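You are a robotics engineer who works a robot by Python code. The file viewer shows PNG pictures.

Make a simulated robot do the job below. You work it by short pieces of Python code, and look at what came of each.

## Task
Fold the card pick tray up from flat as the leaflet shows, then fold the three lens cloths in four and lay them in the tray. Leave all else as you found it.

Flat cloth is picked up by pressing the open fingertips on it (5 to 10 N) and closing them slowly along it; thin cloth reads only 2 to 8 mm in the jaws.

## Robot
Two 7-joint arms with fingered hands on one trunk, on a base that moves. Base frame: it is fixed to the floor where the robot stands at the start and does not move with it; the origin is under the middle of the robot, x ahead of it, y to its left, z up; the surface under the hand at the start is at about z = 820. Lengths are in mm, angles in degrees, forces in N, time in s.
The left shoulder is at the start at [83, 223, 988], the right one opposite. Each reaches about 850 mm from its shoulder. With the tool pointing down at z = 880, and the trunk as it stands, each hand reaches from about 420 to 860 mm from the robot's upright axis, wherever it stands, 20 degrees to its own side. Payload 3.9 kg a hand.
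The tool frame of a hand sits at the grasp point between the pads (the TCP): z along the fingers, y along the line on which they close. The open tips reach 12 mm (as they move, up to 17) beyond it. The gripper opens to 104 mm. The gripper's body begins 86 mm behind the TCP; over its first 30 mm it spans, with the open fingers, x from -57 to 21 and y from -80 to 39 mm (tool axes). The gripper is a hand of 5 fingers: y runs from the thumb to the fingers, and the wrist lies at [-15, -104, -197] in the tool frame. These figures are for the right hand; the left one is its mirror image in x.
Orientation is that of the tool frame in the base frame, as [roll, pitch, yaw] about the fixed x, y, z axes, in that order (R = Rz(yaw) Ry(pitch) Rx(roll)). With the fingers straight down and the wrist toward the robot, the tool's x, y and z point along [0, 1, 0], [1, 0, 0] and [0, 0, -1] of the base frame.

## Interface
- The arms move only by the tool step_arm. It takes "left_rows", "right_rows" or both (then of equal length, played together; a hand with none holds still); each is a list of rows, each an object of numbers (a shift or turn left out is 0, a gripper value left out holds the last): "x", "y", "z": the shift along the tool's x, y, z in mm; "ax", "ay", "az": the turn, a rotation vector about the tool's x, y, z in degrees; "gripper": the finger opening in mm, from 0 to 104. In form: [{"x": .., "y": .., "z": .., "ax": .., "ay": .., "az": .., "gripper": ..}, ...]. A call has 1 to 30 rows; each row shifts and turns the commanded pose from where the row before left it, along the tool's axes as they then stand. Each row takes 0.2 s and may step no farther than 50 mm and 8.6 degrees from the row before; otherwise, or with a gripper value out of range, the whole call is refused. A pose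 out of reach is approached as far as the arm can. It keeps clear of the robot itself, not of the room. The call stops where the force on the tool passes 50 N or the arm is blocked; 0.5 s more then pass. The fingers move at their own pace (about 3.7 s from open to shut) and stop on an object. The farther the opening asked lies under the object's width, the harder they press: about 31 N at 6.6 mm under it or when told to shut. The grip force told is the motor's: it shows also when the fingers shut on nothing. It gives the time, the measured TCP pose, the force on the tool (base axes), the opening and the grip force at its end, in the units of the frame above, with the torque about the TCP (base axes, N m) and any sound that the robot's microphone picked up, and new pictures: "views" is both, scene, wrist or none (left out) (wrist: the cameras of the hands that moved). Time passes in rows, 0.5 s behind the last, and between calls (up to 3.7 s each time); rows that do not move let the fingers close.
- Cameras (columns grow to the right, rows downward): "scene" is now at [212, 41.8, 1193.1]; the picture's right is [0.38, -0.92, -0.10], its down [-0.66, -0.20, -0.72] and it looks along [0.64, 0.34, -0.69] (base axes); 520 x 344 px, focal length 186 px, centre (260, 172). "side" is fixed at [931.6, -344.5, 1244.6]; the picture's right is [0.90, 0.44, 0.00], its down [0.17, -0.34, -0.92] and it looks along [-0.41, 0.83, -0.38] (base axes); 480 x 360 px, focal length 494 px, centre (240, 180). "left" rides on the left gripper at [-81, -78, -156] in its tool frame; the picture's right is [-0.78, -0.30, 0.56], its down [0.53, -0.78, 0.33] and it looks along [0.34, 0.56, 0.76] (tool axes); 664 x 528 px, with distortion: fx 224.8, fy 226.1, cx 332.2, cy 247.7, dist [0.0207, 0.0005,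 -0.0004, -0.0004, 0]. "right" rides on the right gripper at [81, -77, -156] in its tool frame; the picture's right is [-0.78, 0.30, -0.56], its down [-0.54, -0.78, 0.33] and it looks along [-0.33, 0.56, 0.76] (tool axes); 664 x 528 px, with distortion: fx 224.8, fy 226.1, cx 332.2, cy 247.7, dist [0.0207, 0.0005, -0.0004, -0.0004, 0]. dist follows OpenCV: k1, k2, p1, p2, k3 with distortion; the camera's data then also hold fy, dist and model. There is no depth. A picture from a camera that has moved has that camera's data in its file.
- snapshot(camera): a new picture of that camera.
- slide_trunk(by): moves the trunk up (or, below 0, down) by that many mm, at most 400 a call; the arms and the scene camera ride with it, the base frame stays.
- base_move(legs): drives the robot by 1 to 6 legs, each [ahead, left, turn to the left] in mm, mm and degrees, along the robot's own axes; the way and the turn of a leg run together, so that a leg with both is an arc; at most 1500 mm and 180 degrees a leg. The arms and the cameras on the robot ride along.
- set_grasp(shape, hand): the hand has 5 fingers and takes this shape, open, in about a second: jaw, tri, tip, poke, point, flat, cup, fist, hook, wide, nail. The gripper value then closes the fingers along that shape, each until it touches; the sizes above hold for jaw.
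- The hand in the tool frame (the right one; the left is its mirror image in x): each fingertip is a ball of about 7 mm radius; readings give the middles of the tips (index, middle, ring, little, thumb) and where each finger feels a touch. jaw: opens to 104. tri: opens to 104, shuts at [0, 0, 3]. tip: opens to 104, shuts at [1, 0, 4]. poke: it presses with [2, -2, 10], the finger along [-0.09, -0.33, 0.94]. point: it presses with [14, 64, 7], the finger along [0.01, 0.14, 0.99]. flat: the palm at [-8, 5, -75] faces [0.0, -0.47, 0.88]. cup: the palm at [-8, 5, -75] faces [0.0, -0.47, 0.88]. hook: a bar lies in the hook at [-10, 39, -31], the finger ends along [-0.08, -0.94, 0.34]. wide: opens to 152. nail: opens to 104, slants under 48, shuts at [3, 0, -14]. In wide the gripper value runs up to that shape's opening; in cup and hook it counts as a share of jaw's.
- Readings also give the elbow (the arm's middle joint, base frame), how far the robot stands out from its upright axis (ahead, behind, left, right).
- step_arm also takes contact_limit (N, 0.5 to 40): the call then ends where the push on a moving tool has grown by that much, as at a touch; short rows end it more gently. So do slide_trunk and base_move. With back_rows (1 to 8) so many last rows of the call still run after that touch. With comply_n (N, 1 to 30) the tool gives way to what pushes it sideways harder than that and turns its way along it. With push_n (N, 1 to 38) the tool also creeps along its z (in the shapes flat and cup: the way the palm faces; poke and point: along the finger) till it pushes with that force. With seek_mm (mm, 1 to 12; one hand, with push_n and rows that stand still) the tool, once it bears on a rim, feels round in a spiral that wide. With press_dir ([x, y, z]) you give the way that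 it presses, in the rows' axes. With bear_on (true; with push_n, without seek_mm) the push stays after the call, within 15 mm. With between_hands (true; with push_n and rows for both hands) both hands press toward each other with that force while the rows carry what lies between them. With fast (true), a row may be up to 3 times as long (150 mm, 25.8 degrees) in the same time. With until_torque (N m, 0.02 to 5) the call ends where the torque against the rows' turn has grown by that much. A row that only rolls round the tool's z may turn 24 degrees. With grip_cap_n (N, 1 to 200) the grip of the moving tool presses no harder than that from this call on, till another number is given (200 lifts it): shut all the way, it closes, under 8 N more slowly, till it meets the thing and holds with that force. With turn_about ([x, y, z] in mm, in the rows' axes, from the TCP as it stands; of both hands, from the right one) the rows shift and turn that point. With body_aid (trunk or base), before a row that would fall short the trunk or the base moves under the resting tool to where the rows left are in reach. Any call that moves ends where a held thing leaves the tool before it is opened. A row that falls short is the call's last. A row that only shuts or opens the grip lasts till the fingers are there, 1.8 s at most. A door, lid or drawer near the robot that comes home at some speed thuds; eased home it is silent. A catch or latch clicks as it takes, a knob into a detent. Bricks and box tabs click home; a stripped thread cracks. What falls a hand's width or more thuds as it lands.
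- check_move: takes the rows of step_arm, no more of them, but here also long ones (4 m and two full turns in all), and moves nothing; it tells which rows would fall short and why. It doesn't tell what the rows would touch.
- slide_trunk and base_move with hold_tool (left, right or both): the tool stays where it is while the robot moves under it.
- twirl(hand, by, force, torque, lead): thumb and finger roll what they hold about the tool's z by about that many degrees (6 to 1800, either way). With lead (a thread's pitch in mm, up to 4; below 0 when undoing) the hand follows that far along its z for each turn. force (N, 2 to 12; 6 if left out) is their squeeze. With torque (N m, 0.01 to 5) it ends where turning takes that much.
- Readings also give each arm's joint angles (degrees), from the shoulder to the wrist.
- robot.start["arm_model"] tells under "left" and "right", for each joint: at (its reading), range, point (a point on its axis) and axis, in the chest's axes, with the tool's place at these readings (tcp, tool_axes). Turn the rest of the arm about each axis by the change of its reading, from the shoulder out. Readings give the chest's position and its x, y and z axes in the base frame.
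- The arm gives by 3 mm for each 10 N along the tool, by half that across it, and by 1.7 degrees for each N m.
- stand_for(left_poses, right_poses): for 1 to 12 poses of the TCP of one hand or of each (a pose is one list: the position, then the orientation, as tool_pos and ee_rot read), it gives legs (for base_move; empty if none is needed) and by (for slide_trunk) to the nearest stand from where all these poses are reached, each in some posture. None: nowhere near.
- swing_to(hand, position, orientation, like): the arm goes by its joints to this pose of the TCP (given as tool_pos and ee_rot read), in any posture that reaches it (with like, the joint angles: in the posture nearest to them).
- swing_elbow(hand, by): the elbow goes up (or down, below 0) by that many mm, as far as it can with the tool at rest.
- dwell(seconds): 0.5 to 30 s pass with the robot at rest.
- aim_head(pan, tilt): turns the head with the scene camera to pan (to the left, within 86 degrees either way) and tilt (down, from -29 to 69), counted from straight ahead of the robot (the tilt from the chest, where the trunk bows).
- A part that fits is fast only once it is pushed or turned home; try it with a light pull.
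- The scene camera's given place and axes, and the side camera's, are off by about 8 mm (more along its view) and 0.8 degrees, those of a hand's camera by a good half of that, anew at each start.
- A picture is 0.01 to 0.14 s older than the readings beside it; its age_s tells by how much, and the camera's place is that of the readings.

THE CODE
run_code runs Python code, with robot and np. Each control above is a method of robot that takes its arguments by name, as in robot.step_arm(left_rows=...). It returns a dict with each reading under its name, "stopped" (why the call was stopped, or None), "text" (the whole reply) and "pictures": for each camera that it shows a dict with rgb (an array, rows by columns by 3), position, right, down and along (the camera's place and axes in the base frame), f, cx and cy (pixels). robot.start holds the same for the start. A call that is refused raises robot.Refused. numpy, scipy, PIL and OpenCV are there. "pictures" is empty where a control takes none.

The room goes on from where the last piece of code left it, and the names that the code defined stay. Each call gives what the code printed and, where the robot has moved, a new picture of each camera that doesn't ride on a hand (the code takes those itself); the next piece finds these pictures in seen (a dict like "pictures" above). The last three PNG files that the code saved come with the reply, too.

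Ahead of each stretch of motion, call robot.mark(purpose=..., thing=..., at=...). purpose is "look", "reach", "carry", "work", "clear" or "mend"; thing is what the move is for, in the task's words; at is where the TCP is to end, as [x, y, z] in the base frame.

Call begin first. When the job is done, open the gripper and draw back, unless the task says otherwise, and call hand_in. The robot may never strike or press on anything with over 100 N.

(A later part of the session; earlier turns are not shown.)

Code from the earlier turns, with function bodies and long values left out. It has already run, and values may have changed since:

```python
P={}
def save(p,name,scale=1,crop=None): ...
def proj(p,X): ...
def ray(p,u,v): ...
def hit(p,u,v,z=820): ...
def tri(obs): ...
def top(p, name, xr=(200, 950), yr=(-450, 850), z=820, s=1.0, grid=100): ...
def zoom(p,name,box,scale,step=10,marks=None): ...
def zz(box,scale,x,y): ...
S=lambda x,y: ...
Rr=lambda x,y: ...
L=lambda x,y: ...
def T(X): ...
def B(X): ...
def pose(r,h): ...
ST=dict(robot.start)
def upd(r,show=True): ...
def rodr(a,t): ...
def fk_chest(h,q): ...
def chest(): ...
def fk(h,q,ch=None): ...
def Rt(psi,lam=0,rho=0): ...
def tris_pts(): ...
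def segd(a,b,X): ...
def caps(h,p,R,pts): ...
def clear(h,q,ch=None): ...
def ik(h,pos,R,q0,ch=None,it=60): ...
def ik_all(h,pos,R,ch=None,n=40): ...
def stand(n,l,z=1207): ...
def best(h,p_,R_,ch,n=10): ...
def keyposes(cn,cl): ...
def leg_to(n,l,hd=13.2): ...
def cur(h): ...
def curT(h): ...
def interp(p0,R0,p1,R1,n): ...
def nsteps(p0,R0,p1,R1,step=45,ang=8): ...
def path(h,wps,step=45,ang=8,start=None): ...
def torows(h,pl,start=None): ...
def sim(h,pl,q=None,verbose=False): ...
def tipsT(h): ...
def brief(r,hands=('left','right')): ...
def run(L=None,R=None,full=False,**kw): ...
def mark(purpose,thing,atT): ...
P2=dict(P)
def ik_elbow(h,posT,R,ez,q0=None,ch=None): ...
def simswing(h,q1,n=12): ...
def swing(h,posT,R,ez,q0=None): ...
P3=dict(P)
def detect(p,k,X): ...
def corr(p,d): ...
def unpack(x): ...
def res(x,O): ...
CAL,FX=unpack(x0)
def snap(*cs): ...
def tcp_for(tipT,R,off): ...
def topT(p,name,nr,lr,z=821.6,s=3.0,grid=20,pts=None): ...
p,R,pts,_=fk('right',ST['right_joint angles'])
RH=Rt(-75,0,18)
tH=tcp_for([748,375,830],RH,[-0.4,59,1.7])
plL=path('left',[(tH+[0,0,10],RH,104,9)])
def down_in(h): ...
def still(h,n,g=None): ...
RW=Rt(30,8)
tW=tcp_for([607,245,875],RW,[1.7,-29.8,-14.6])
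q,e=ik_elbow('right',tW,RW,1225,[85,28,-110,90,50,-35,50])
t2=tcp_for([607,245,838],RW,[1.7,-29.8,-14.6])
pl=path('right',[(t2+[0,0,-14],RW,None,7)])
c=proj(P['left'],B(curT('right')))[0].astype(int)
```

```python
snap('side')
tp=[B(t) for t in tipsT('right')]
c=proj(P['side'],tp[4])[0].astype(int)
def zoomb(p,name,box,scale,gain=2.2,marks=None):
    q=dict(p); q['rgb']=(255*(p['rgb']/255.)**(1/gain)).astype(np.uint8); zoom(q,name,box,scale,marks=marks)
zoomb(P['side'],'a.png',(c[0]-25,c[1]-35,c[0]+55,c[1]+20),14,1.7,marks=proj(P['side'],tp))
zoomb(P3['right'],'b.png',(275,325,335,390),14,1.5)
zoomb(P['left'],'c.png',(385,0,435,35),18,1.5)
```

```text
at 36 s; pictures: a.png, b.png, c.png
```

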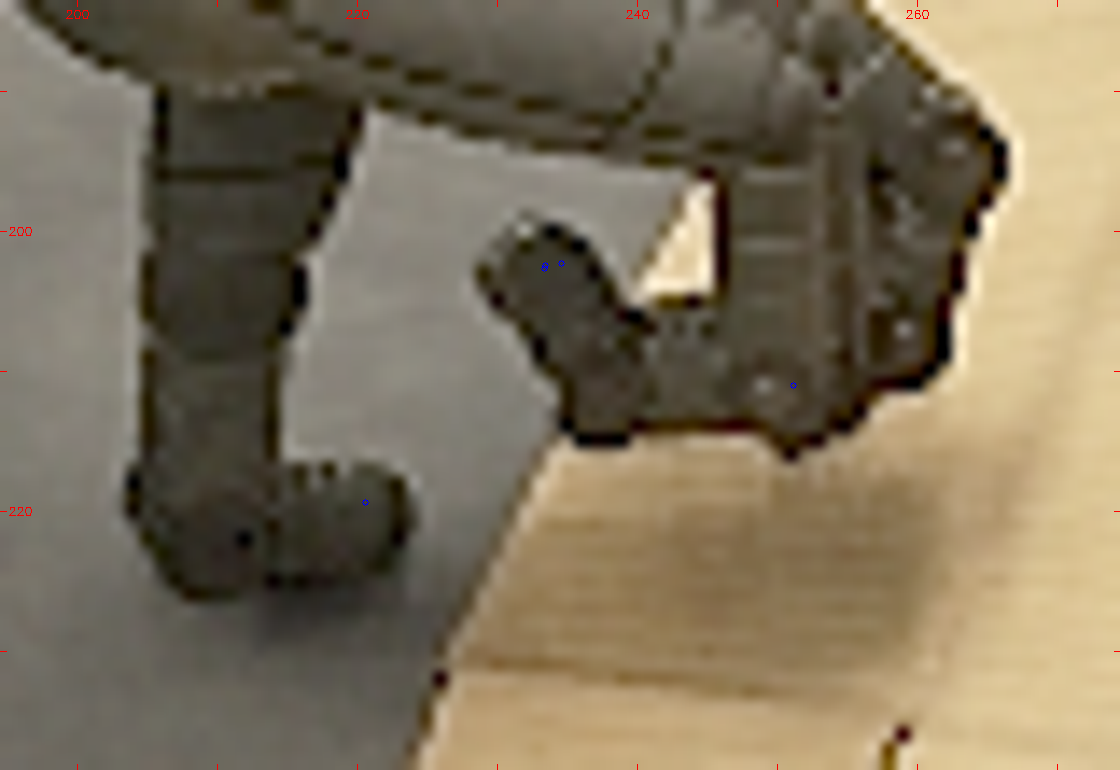

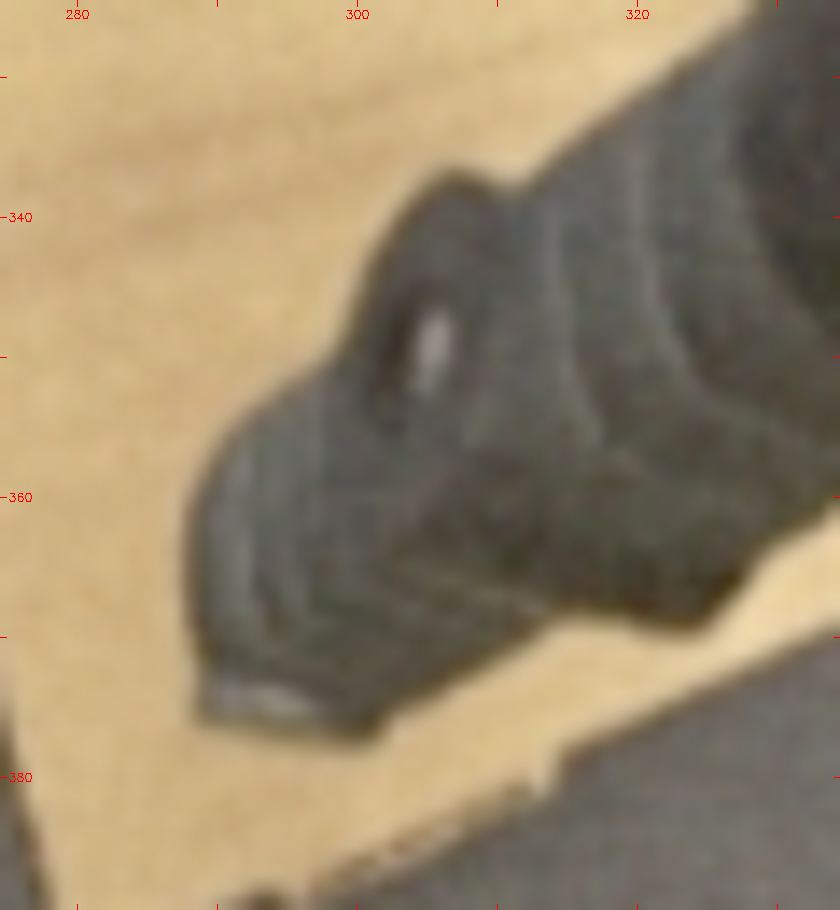

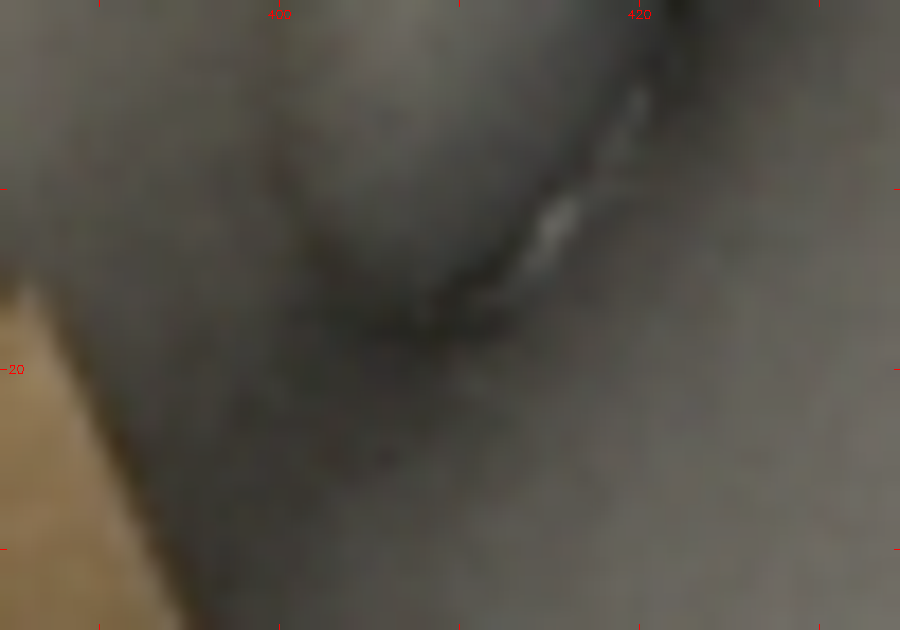

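```python
THUMB_R=np.array([1.1,-30.5,-14.0])
RW=Rt(30,4); t3=tcp_for([614,245,827.5],RW,THUMB_R)
mark('work','card pick tray, near long wall',t3+[10,0,0])
pl=path('right',[(t3,RW,None,4),(t3,RW,None,3)])
run(R=pl,push_n=2.5,press_dir=down_in('right'))
print(tipsT('right'),ST['right_fingertips'],ST['right_moment'])
```

```text
t 37.8 stopped: None {'left_mean force': [0.19, -1.51, 9.28], 'left_touch': [[-3.3, 57.5, 10.4], None, None, None, [-5.2, -64.2, 7.7]], 'right_mean force': [0.2, -0.52, 1.81], 'right_touch': [None, None, None, None, [-2.1, -28.1, -7.4]]}
right TCP [641.5 259.2 814.7] F [ 0.5 -0.1  2.4] w 45.5 gf 0.0 idx [665.7 274.1 831.2] thumb [614.  244.2 827.7] q [91.0, 10.0, -129.0, 81.0, 40.0, -29.0, 84.0] elb [ 439.7  -26.1 1193. ] clr (53, 'upper')
{'left_mean force': [0.19, -1.51, 9.28], 'left_still pressing with': 9, 'left_touch': [[-3.3, 57.5, 10.4], None, None, None, [-5.2, -64.2, 7.7]], 'right_mean force': [0.2, -0.52, 1.81], 'right_touch': [None, None, None, None, [-2.1, -28.1, -7.4]], "right joints allow a turn about the tool's z of": [110.0, -20.0]}
[[665.7 274.1 831.2]
 [639.8 248.7 860.8]
 [644.4 232.  868.8]
 [649.6 221.5 875. ]
 [614.  244.2 827.7]] [[0.8, 29.5, -14.5], [-8.3, -3.6, -46.4], [-25.0, -7.4, -54.7], [-36.7, -7.7, -60.9], [0.8, -30.3, -15.1]] [-0.04, 0.07, 0.03]
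at 38 s; pictures: scene, side
```

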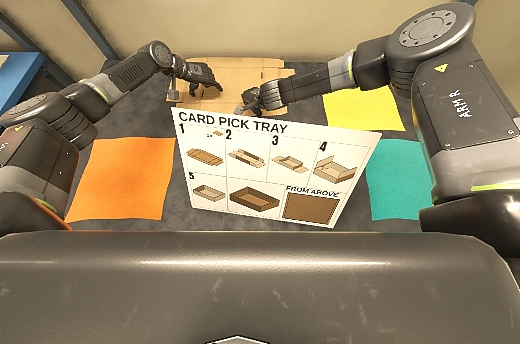

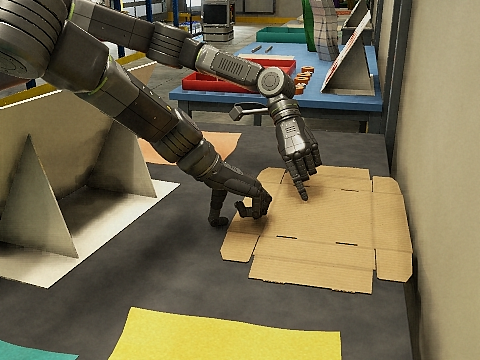

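```python
p0=curT('right'); R0=cur('right')[1]
pl=path('right',[(p0+[9,0,0],None,None,6),(None,None,None,2)])
run(R=pl,push_n=2.5,press_dir=down_in('right'))
print(ST['right_fingertips'],T(ST['left_wrist_force']))
snap('left','right')
zoomb(P['right'],'a.png',(270,240,380,370),7,1.4)
zoomb(P['left'],'b.png',(340,0,450,100),8,1.4)
```

```text
t 41.8 stopped: None {'left_mean force': [0.67, -0.85, 9.46], 'left_touch': [[-3.1, 56.9, 10.3], None, None, None, [-5.0, -63.4, 7.5]], 'right_mean force': [-2.64, -1.56, 2.74], 'right_touch': [None, None, None, None, [-2.1, -27.0, -6.8]]}
right TCP [649.6 259.7 814.8] F [-2.7 -1.2  1.4] w 46.0 gf 0.1 idx [673.8 274.7 831.2] thumb [622.1 244.9 827.9] q [91.0, 9.0, -130.0, 78.0, 43.0, -28.0, 82.0] elb [ 440.1  -20.  1194. ] clr (53, 'upper')
{'left_mean force': [0.67, -0.85, 9.46], 'left_still pressing with': 9, 'left_touch': [[-3.1, 56.9, 10.3], None, None, None, [-5.0, -63.4, 7.5]], 'right_mean force': [-2.64, -1.56, 2.74], 'right_touch': [None, None, None, None, [-2.1, -27.0, -6.8]], "right joints allow a turn about the tool's z of": [110.0, -20.0]}
[[0.8, 29.5, -14.5], [-8.3, -3.6, -46.4], [-25.0, -7.4, -54.7], [-36.7, -7.7, -60.9], [0.8, -30.3, -15.1]] [ 0.5 -0.9  9.8]
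at 42 s; pictures: scene, side, a.png, b.png
```

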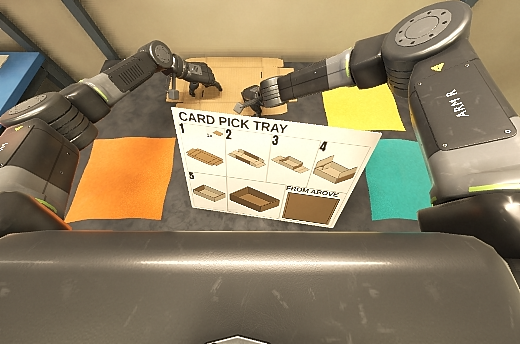

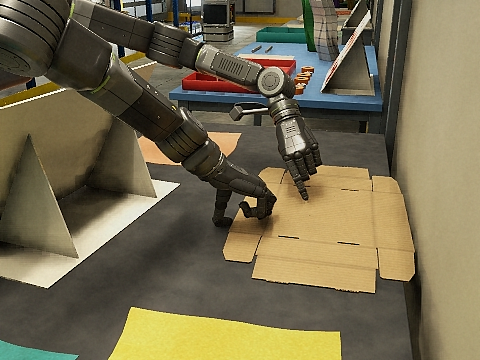

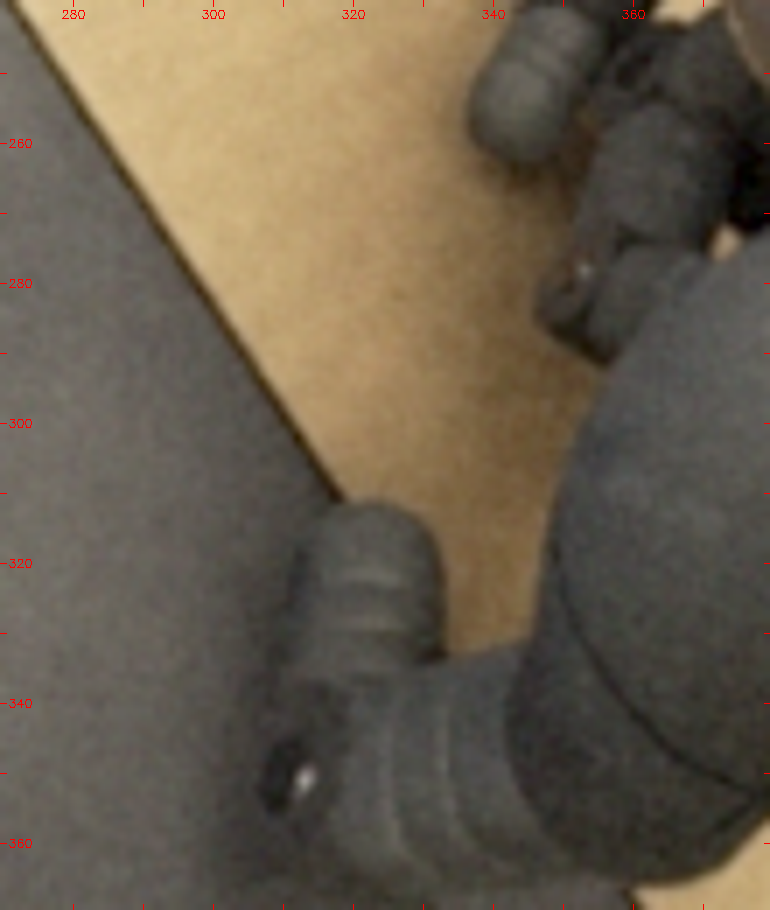

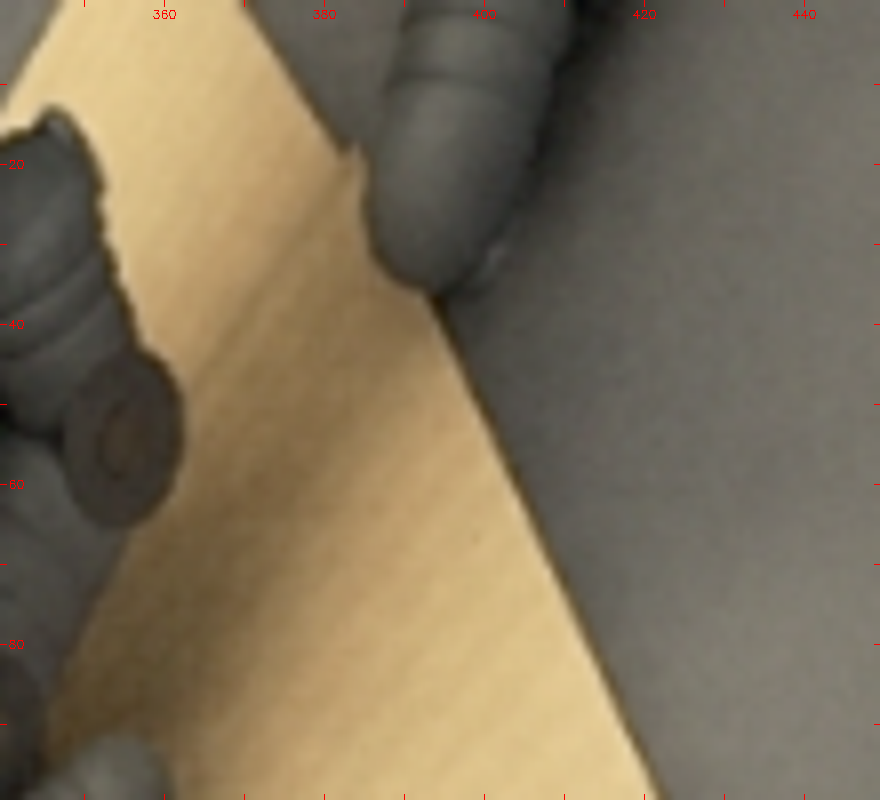

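```python
topT(P['left'],'c.png',(600,760),(100,420),s=4,pts=[tipsT('right')[4]])
p0=curT('right')
pl=path('right',[(p0+[1.5,0,4],None,None,2),(p0+[4.5,0,14],None,None,4),(None,None,None,2)])
run(R=pl)
print(ST['right_fingertips'],T(ST['left_wrist_force']))
snap('left','right')
zoomb(P['right'],'a.png',(200,150,420,400),4,1.4)
zoomb(P['left'],'b.png',(300,0,500,200),4,1.4)
```

```text
t 46.0 stopped: None {'left_mean force': [1.51, -0.02, 9.16], 'left_touch': [[-3.9, 55.2, 9.9], None, None, None, [-5.8, -63.0, 8.3]], 'right_mean force': [0.47, 0.03, 0.24]}
right TCP [654.9 259.1 829.2] F [0.4 0.  0.2] w 45.5 gf 0.1 idx [679.1 274.1 845.6] thumb [627.4 244.2 842.3] q [87.0, 13.0, -120.0, 79.0, 46.0, -33.0, 70.0] elb [ 436.   -41.7 1176. ] clr (43, 'upper')
{'left_mean force': [1.51, -0.02, 9.16], 'left_still pressing with': 9, 'left_touch': [[-3.9, 55.2, 9.9], None, None, None, [-5.8, -63.0, 8.3]], 'right_mean force': [0.47, 0.03, 0.24], "right joints allow a turn about the tool's z of": [110.0, -10.0]}
[[0.8, 29.5, -14.5], [-8.3, -3.6, -46.4], [-25.0, -7.4, -54.7], [-36.7, -7.7, -60.9], [0.8, -30.3, -15.1]] [ 1.6 -0.4  9.2]
at 46 s; pictures: scene, side, c.png, a.png, b.png
```

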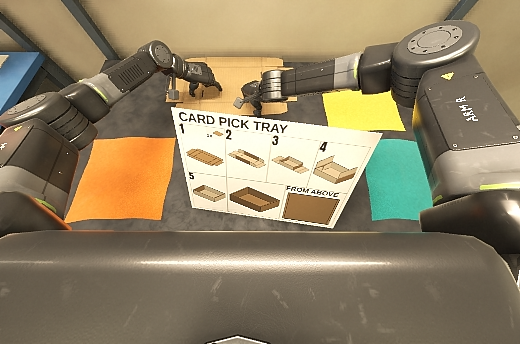

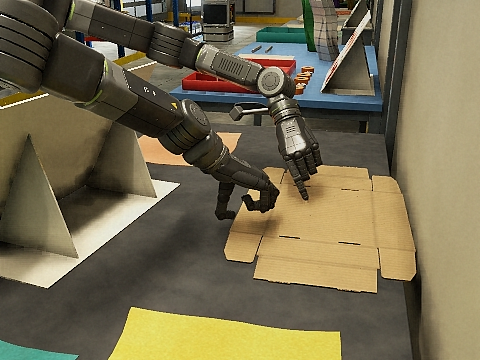

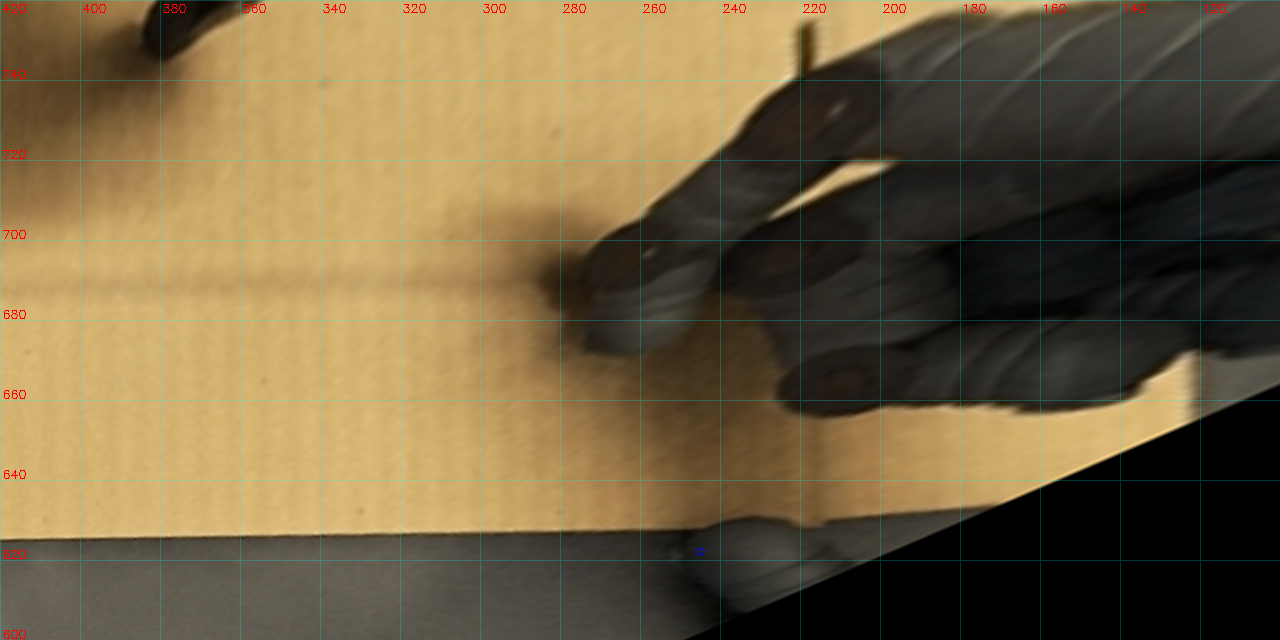

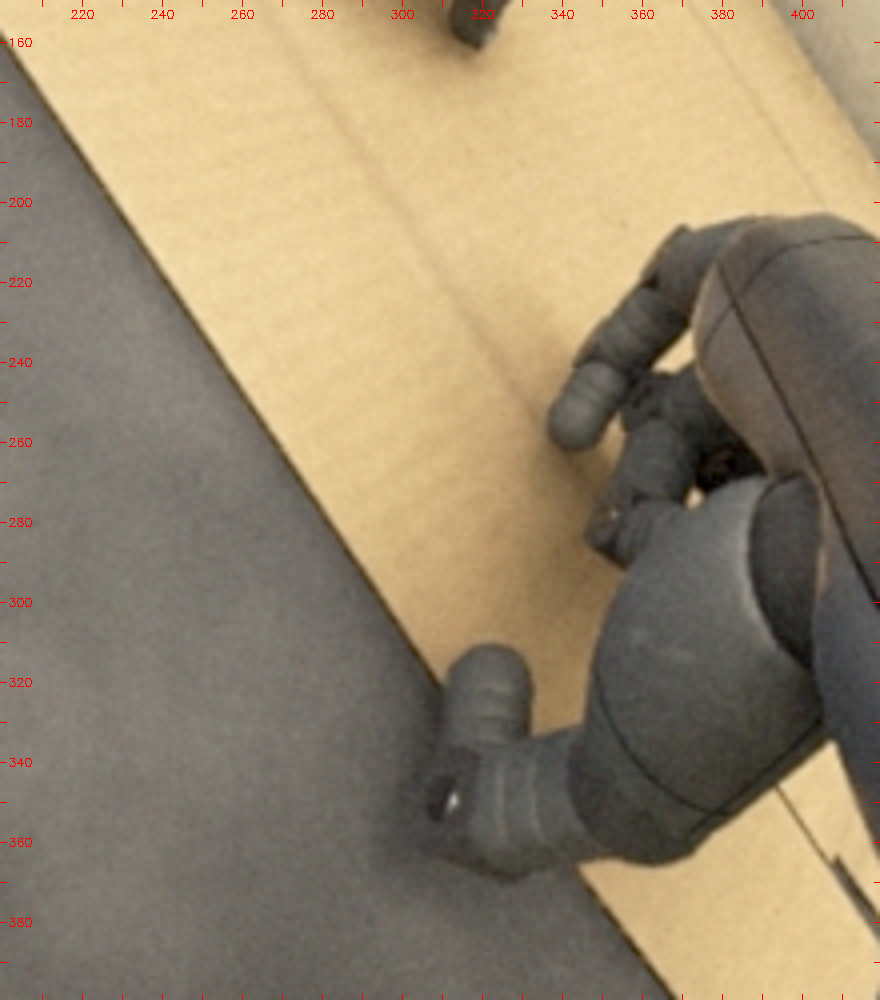

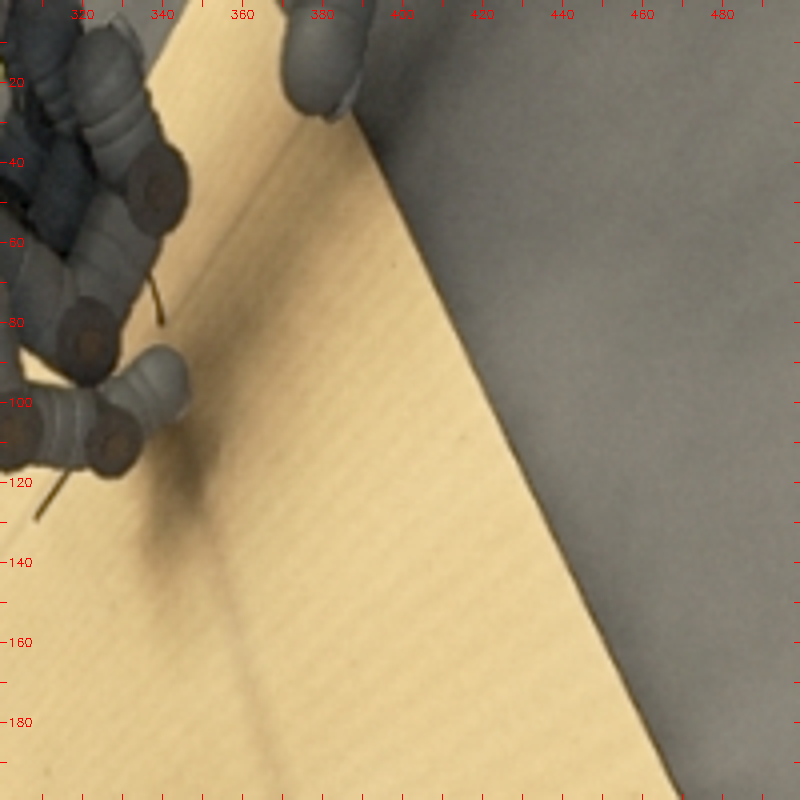

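```python
sc=corr(P2['scene'],CAL['scene'])
zoom(sc,'a.png',(440,120,500,170),12); zoom(sc,'b.png',(0,120,80,170),12)
sd=corr(P2['side'],CAL['side'])
zoomb(sd,'c.png',(360,0,480,360),3,1.6)
for u,v in [(472,150),(30,150)]: print(T(hit(sc,u,v,0)))
```

```text
[  941.2 -1653.6     0. ]
[ 928.4 2114.     0. ]
at 46 s; pictures: a.png, b.png, c.png
```

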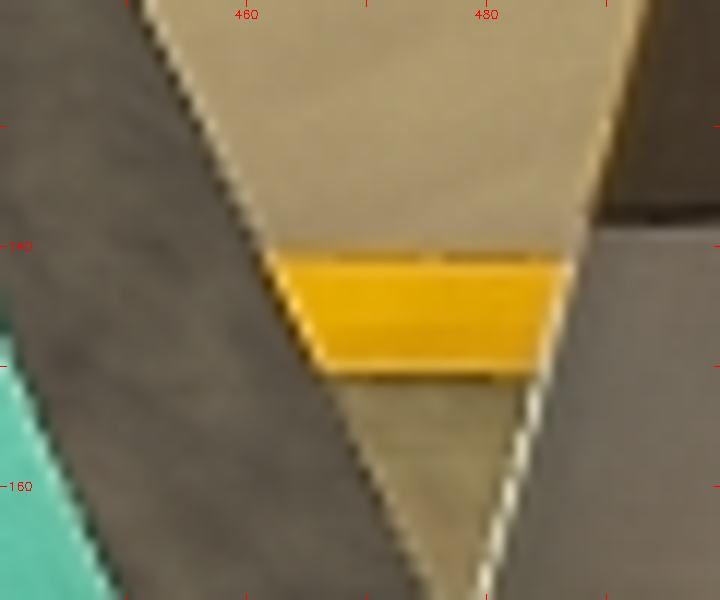

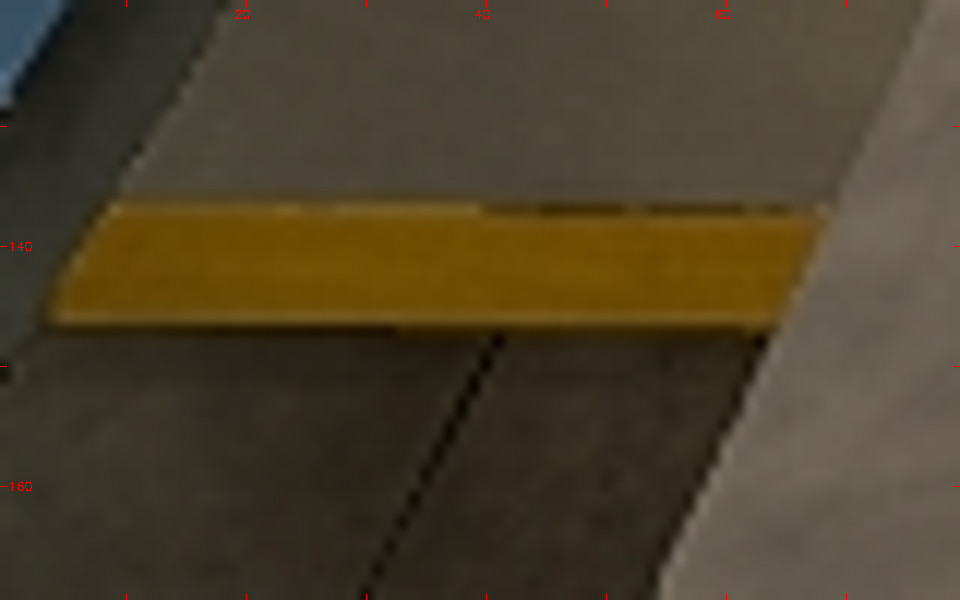

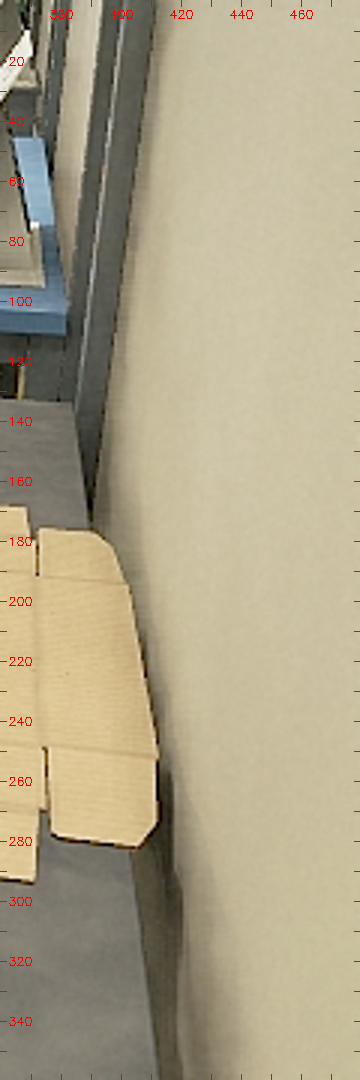

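```python
THUMB_R=np.array([0.8,-30.3,-15.1])
RW=Rt(40,7); t3=tcp_for([617,243,829.5],RW,THUMB_R)
mark('mend','card pick tray, near long wall',t3+[20,0,-2])
pl=path('right',[(t3+[0,0,6],RW,None,3),(t3,RW,None,2)]); sim('right',pl)
run(R=pl)
p0=curT('right')
pl=path('right',[(p0+[0,0,-1.5],None,None,2),(p0+[18,0,-1.5],None,None,9),(None,None,None,2)])
run(R=pl,push_n=3,press_dir=down_in('right'))
print(ST['right_fingertips'],T(ST['left_wrist_force']))
snap('left','right')
topT(P['left'],'c.png',(600,760),(100,420),s=4,pts=[tipsT('right')[4]])
zoomb(P['left'],'b.png',(330,0,440,100),8,1.4)
```

```text
right n 5 worst (40, 'upper') end (40, 'upper') q [  86.   15. -121.   80.   41.  -24.   66.] elbow [ 432.9  -56.7 1166.2] err 0.0 margin 26
t 47.4 stopped: None {'left_touch': [[-4.2, 56.1, 9.7], None, None, None, [-7.1, -62.7, 8.0]]}
right TCP [642.4 263.5 818.4] F [0.3 0.  0.2] w 45.5 gf 0.0 idx [663.2 281.6 836.3] thumb [617.5 243.6 829.8] q [85.0, 16.0, -120.0, 80.0, 42.0, -24.0, 65.0] elb [ 431.7  -56.1 1165. ] clr (38, 'upper')
{'left_still pressing with': 9, 'left_touch': [[-4.2, 56.1, 9.7], None, None, None, [-7.1, -62.7, 8.0]], "right joints allow a turn about the tool's z of": [130.0, -20.0]}
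t 50.5 stopped: None {'left_mean force': [2.4, 1.35, 8.42], 'left_touch': [[-4.1, 54.4, 10.7], None, None, None, [-6.7, -62.0, 8.8]], 'right_mean force': [-8.01, -5.18, 2.91], 'right_touch': [None, None, None, None, [-1.2, -28.8, -8.7]]}
right TCP [656.3 263.  817.1] F [-10.   -3.5   2.8] w 47.1 gf 0.1 idx [677.  281.2 835. ] thumb [629.7 243.4 827. ] q [86.0, 14.0, -122.0, 76.0, 46.0, -21.0, 62.0] elb [ 434.1  -45.3 1168. ] clr (37, 'upper')
{'left_mean force': [2.4, 1.35, 8.42], 'left_still pressing with': 9, 'left_touch': [[-4.1, 54.4, 10.7], None, None, None, [-6.7, -62.0, 8.8]], 'right_mean force': [-8.01, -5.18, 2.91], 'right_touch': [None, None, None, None, [-1.2, -28.8, -8.7]], "right joints allow a turn about the tool's z of": [120.0, -10.0]}
[[0.8, 29.5, -14.5], [-8.3, -3.6, -46.4], [-25.0, -7.4, -54.7], [-36.7, -7.7, -60.9], [2.0, -31.5, -13.8]] [2.8 0.8 8.5]
at 51 s; pictures: scene, side, c.png, b.png
```

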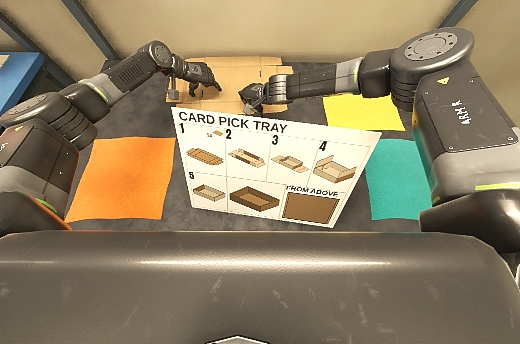

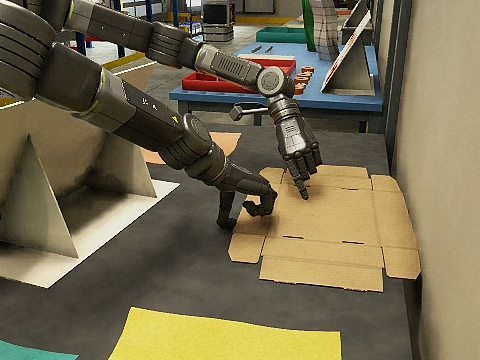

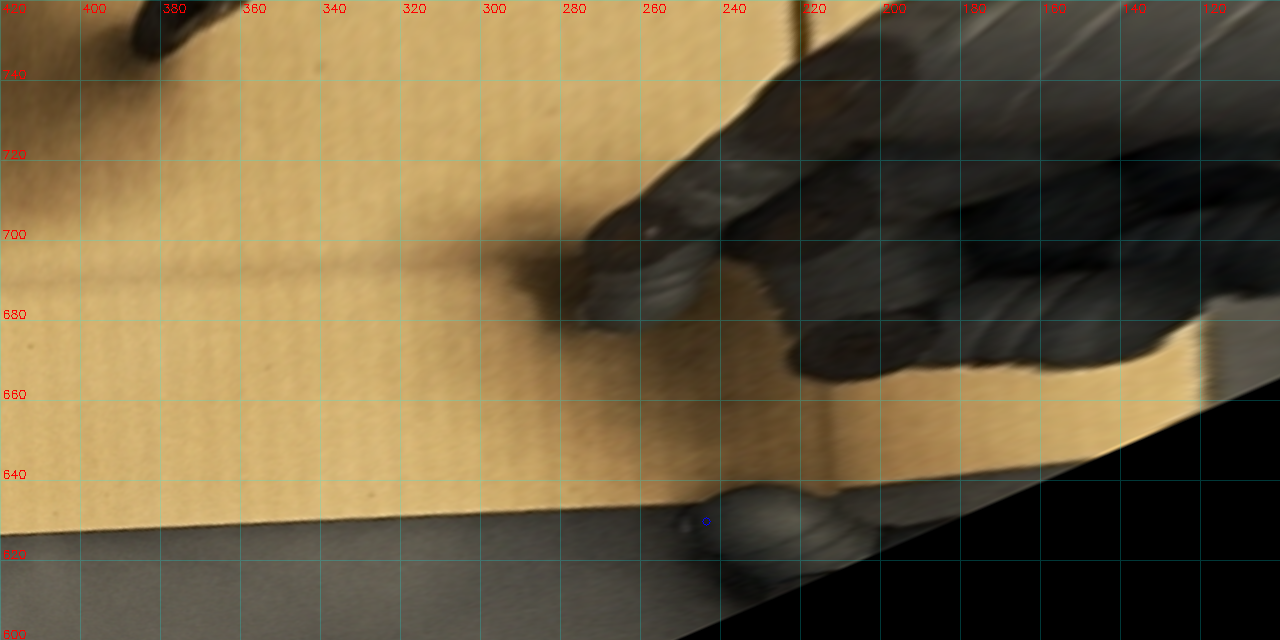

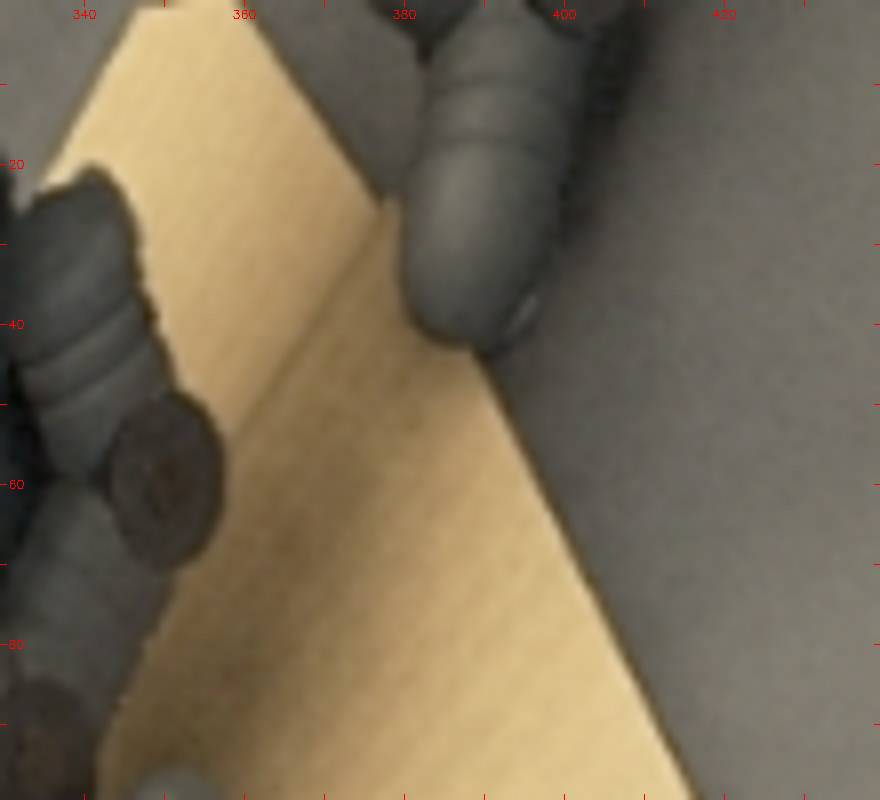

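```python
def dir_in(h,dT): return [float(v) for v in cur(h)[1].T@B(np.array(dT,float)/np.linalg.norm(dT))]
p0=curT('right')
mark('work','card pick tray, near long wall',p0+[2,0,12])
pl=path('right',[(p0+[0.3,0,4],None,None,3),(p0+[1.5,0,12],None,None,3),(None,None,None,1)])
run(R=pl)
print(ST['right_fingertips'],T(ST['left_wrist_force']))
snap('left','right')
zoomb(P['right'],'a.png',(200,150,420,400),4,1.4)
zoomb(P['left'],'b.png',(300,0,500,200),4,1.4)
```

```text
t 52.3 stopped: None {'left_touch': [[-4.1, 54.7, 10.6], None, None, None, [-6.6, -61.8, 7.9]], 'right_touch': [None, None, None, None, [-1.1, -27.2, -8.4]]}
right TCP [656.1 263.1 825.7] F [-11.5  -4.   -1.6] w 45.5 gf 0.0 idx [676.8 281.4 843.6] thumb [630.9 242.8 836.3] q [87.0, 14.0, -123.0, 77.0, 48.0, -21.0, 62.0] elb [ 434.9  -46.5 1175. ] clr (43, 'upper')
{'left_still pressing with': 9, 'left_touch': [[-4.1, 54.7, 10.6], None, None, None, [-6.6, -61.8, 7.9]], 'right_touch': [None, None, None, None, [-1.1, -27.2, -8.4]], "right joints allow a turn about the tool's z of": [120.0, -10.0]}
[[0.8, 29.5, -14.5], [-8.3, -3.6, -46.4], [-25.0, -7.4, -54.7], [-36.7, -7.7, -60.9], [0.7, -30.9, -14.4]] [2.6 0.9 8.2]
at 52 s; pictures: scene, side, a.png, b.png
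```

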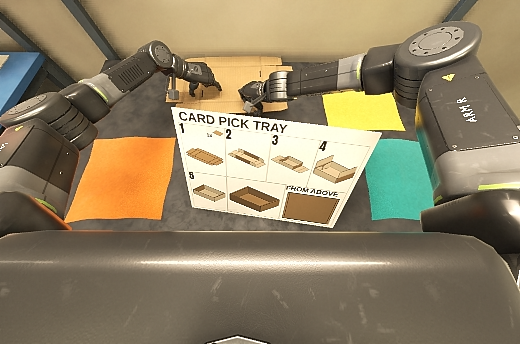

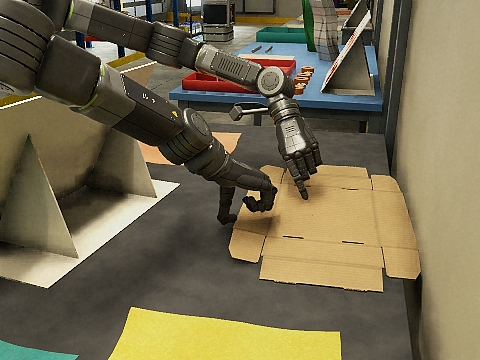

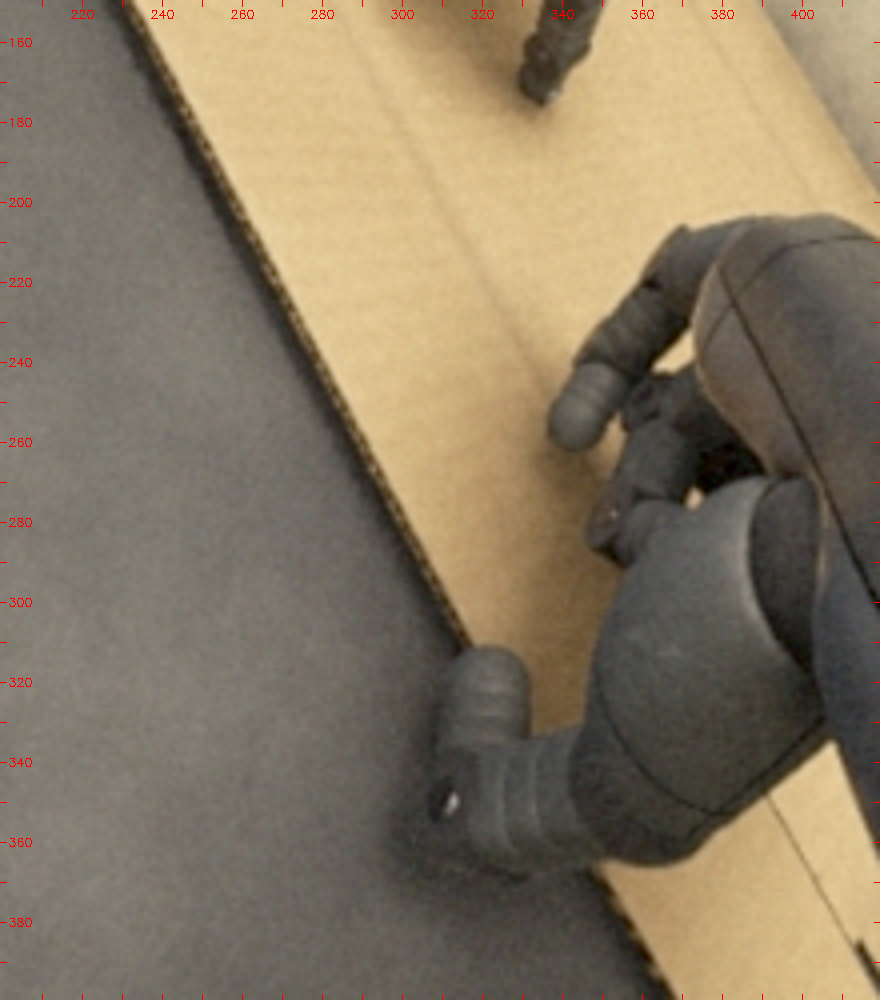

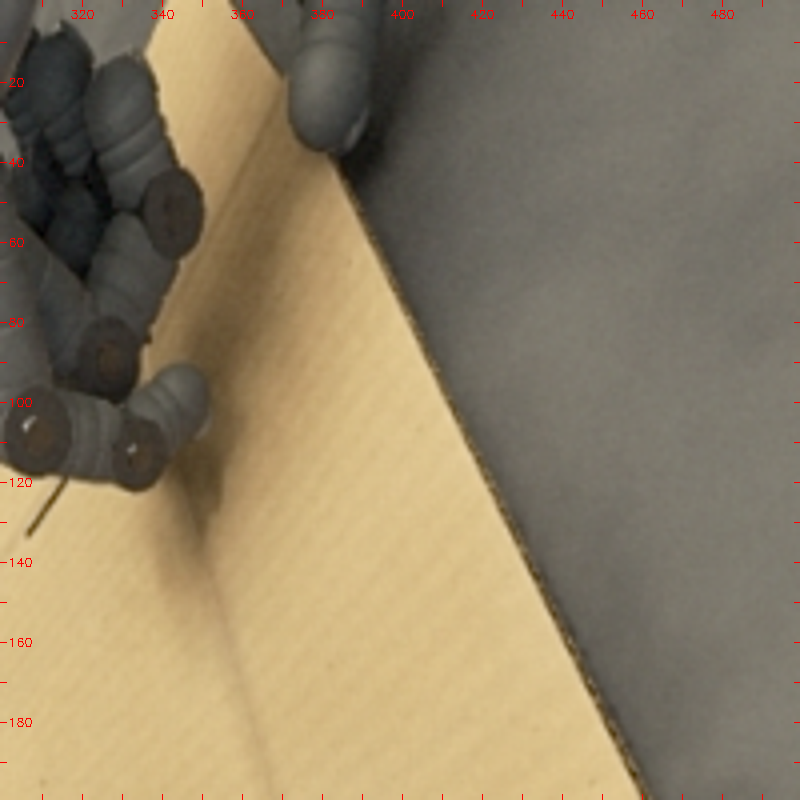

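```python
def arc_c(th,r=62.2,t=2.3):
    "ball centre relative to the crease (u outward, w up) for a ball sticking to the panel's free edge"
    a=np.radians(th); k=np.clip((th-42)/19,0,1); b=np.radians(42+19*k)
    return np.array([r*np.cos(a)+k*t*np.sin(a)+7*np.cos(b), r*np.sin(a)-k*t*np.cos(a)+7*np.sin(b)])
def arc_seg(h,th0,th1,out,push,dth=5,r=62.2):
    out=np.array(out,float); p0=curT(h); c0=arc_c(th0,r); n=int(np.ceil(abs(th1-th0)/dth))
    w=[]
    for th in np.linspace(th0,th1,n+1)[1:]:
        d=arc_c(th,r)-c0; w.append((p0+out*d[0]+[0,0,d[1]],))
    pl=path(h,w); m=np.radians((th0+th1)/2)
    kw=dict(push_n=push,press_dir=dir_in(h,-out*np.cos(m)+[0,0,-np.sin(m)]))
    return run(**{('L' if h=='left' else 'R'):pl},**kw)
mark('work','card pick tray, near long wall',curT('right')+[35,0,47])
arc_seg('right',9.3,36,[-1,0,0],8,dth=4)
F_=T(ST['right_wrist_force'])
if np.linalg.norm(F_)>3.5: arc_seg('right',36,64,[-1,0,0],6,dth=4.5)
snap('left','right')
save(P['right'],'a.png',1.5); save(P['left'],'b.png',1.5)
```

```text
t 54.4 stopped: None {'left_touch': [[-4.5, 54.9, 10.2], None, None, None, [-6.7, -61.9, 7.7]], 'right_touch': [None, None, None, None, [-2.9, -24.7, -7.1]]}
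right TCP [668.2 263.9 854.4] F [-6.1  0.5 -1.1] w 44.7 gf 0.1 idx [688.8 282.2 872.3] thumb [644.8 245.  865.6] q [92.0, 13.0, -125.0, 77.0, 56.0, -20.0, 58.0] elb [ 437.7  -43.1 1201. ] clr (62, 'upper')
{'left_still pressing with': 9, 'left_touch': [[-4.5, 54.9, 10.2], None, None, None, [-6.7, -61.9, 7.7]], 'right_touch': [None, None, None, None, [-2.9, -24.7, -7.1]], "right joints allow a turn about the tool's z of": [120.0, 0.0]}
t 56.3 stopped: None {'left_touch': [[-4.3, 55.1, 10.9], None, None, None, [-6.8, -61.5, 7.8]], 'right_touch': [None, None, None, None, [-1.8, -25.6, -7.0]]}
right TCP [693.7 265.2 872.8] F [-4.6  1.9  0. ] w 46.0 gf 0.0 idx [714.3 283.5 890.7] thumb [668.3 245.5 883.6] q [96.0, 9.0, -130.0, 71.0, 73.0, -15.0, 46.0] elb [ 439.6  -22.  1223. ] clr (76, 'upper')
{'left_still pressing with': 9, 'left_touch': [[-4.3, 55.1, 10.9], None, None, None, [-6.8, -61.5, 7.8]], 'right_touch': [None, None, None, None, [-1.8, -25.6, -7.0]], "right joints allow a turn about the tool's z of": [110.0, 0.0]}
at 56 s; pictures: scene, side, a.png, b.png
```

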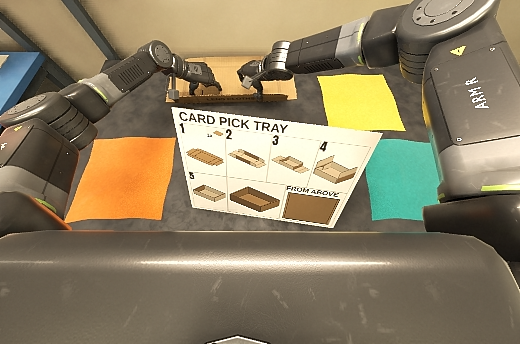

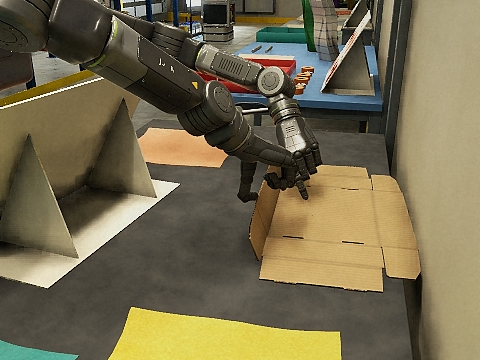

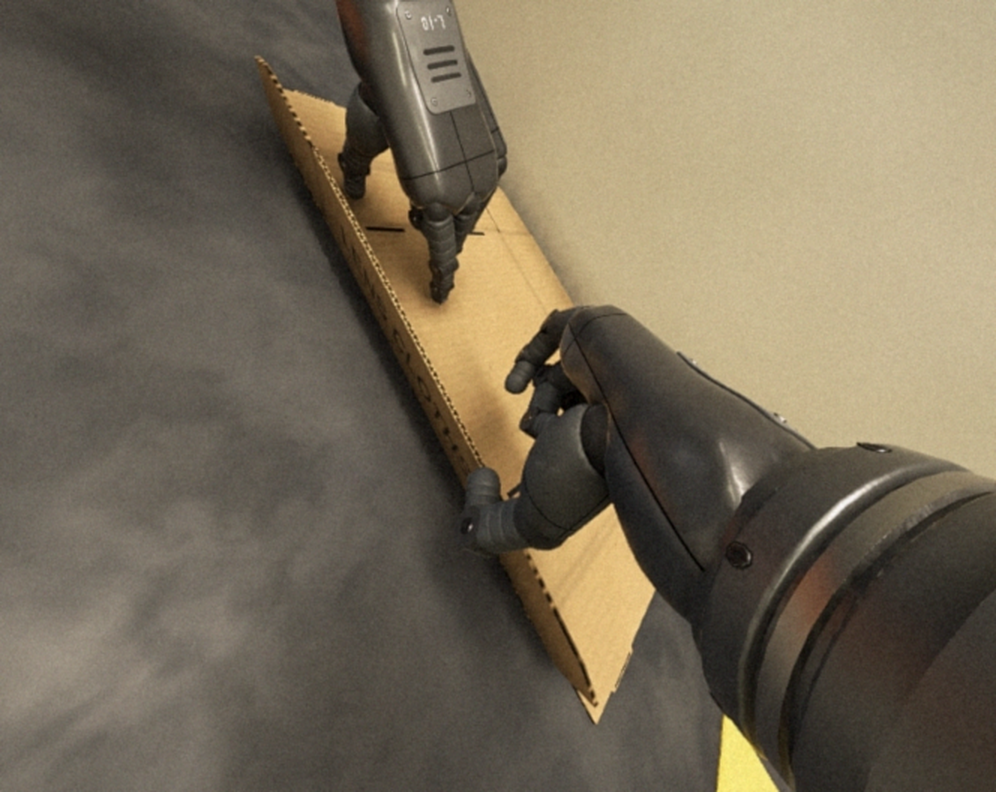

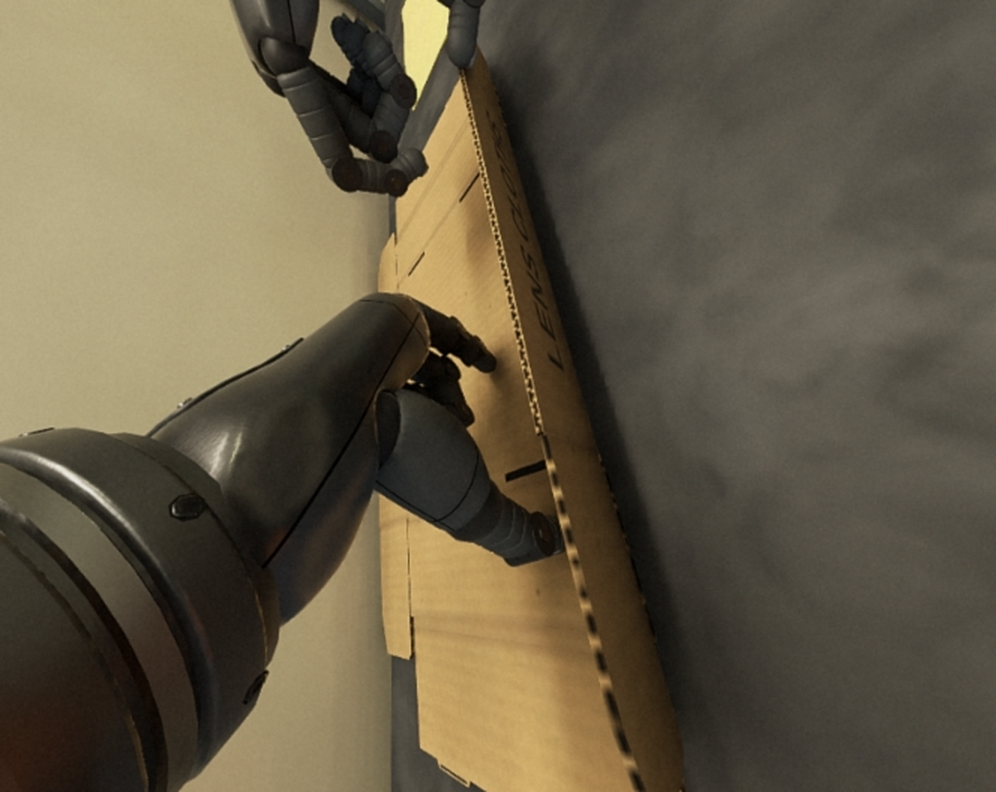

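```python
def arc_seg(h,th0,th1,out,push,dth=5,r=62.2,extra=0,**kw2):
    out=np.array(out,float); p0=curT(h); c0=arc_c(th0,r); n=int(np.ceil(abs(th1-th0)/dth))
    w=[]
    for th in np.linspace(th0,th1,n+1)[1:]:
        d=arc_c(th,r)-c0; w.append((p0+out*d[0]+[0,0,d[1]],))
    w+=[w[-1]]*extra
    pl=path(h,w); m=np.radians((th0+th1)/2)
    kw=dict(push_n=push,press_dir=dir_in(h,-out*np.cos(m)+[0,0,-np.sin(m)]))
    return run(**{('L' if h=='left' else 'R'):pl},**kw,**kw2)
mark('work','card pick tray, near long wall',curT('right')+[12,0,4])
arc_seg('right',64,75,[-1,0,0],5.5,dth=4,extra=2)
pL=curT('left'); RH2=Rt(-80,0,14)
tH=tcp_for([772,385,829.3],RH2,[-0.4,59,1.7])
pl=path('left',[(pL+[3,0,10],None,None,1),(tH+[0,0,8],RH2,None,2),(tH+[0,0,3],RH2,None,1)]); sim('left',pl)
print(tH,T(B(tH)+RH2@[-0.6,-58,1.3]))
```

```text
t 57.5 stopped: None {'left_mean force': [2.01, 0.42, 8.71], 'left_touch': [[-3.7, 54.9, 11.1], None, None, None, [-6.1, -62.2, 8.3]], 'right_mean force': [-4.76, 0.43, 1.47], 'right_touch': [None, None, None, None, [-3.1, -24.7, -7.9]]}
right TCP [706.1 264.4 875.3] F [-4.5  1.3  2. ] w 45.5 gf 0.1 idx [726.7 282.7 893.2] thumb [682.2 243.8 886.5] q [96.0, 8.0, -130.0, 67.0, 83.0, -15.0, 36.0] elb [ 441.   -16.1 1221. ] clr (74, 'upper')
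{'left_mean force': [2.01, 0.42, 8.71], 'left_still pressing with': 9, 'left_touch': [[-3.7, 54.9, 11.1], None, None, None, [-6.1, -62.2, 8.3]], 'right_mean force': [-4.76, 0.43, 1.47], 'right_touch': [None, None, None, None, [-3.1, -24.7, -7.9]], "right joints allow a turn about the tool's z of": [0.0, 0.0]}
left n 4 worst (62, 'upper') end (62, 'upper') q [ 71.  17. -70.  22. 109. -61. -96.] elbow [ 415.9  538.3 1104.4] err 0.1 margin 20
[761.7 443.1 831. ] [751.4 500.2 829.6]
at 58 s; pictures: scene, side
```

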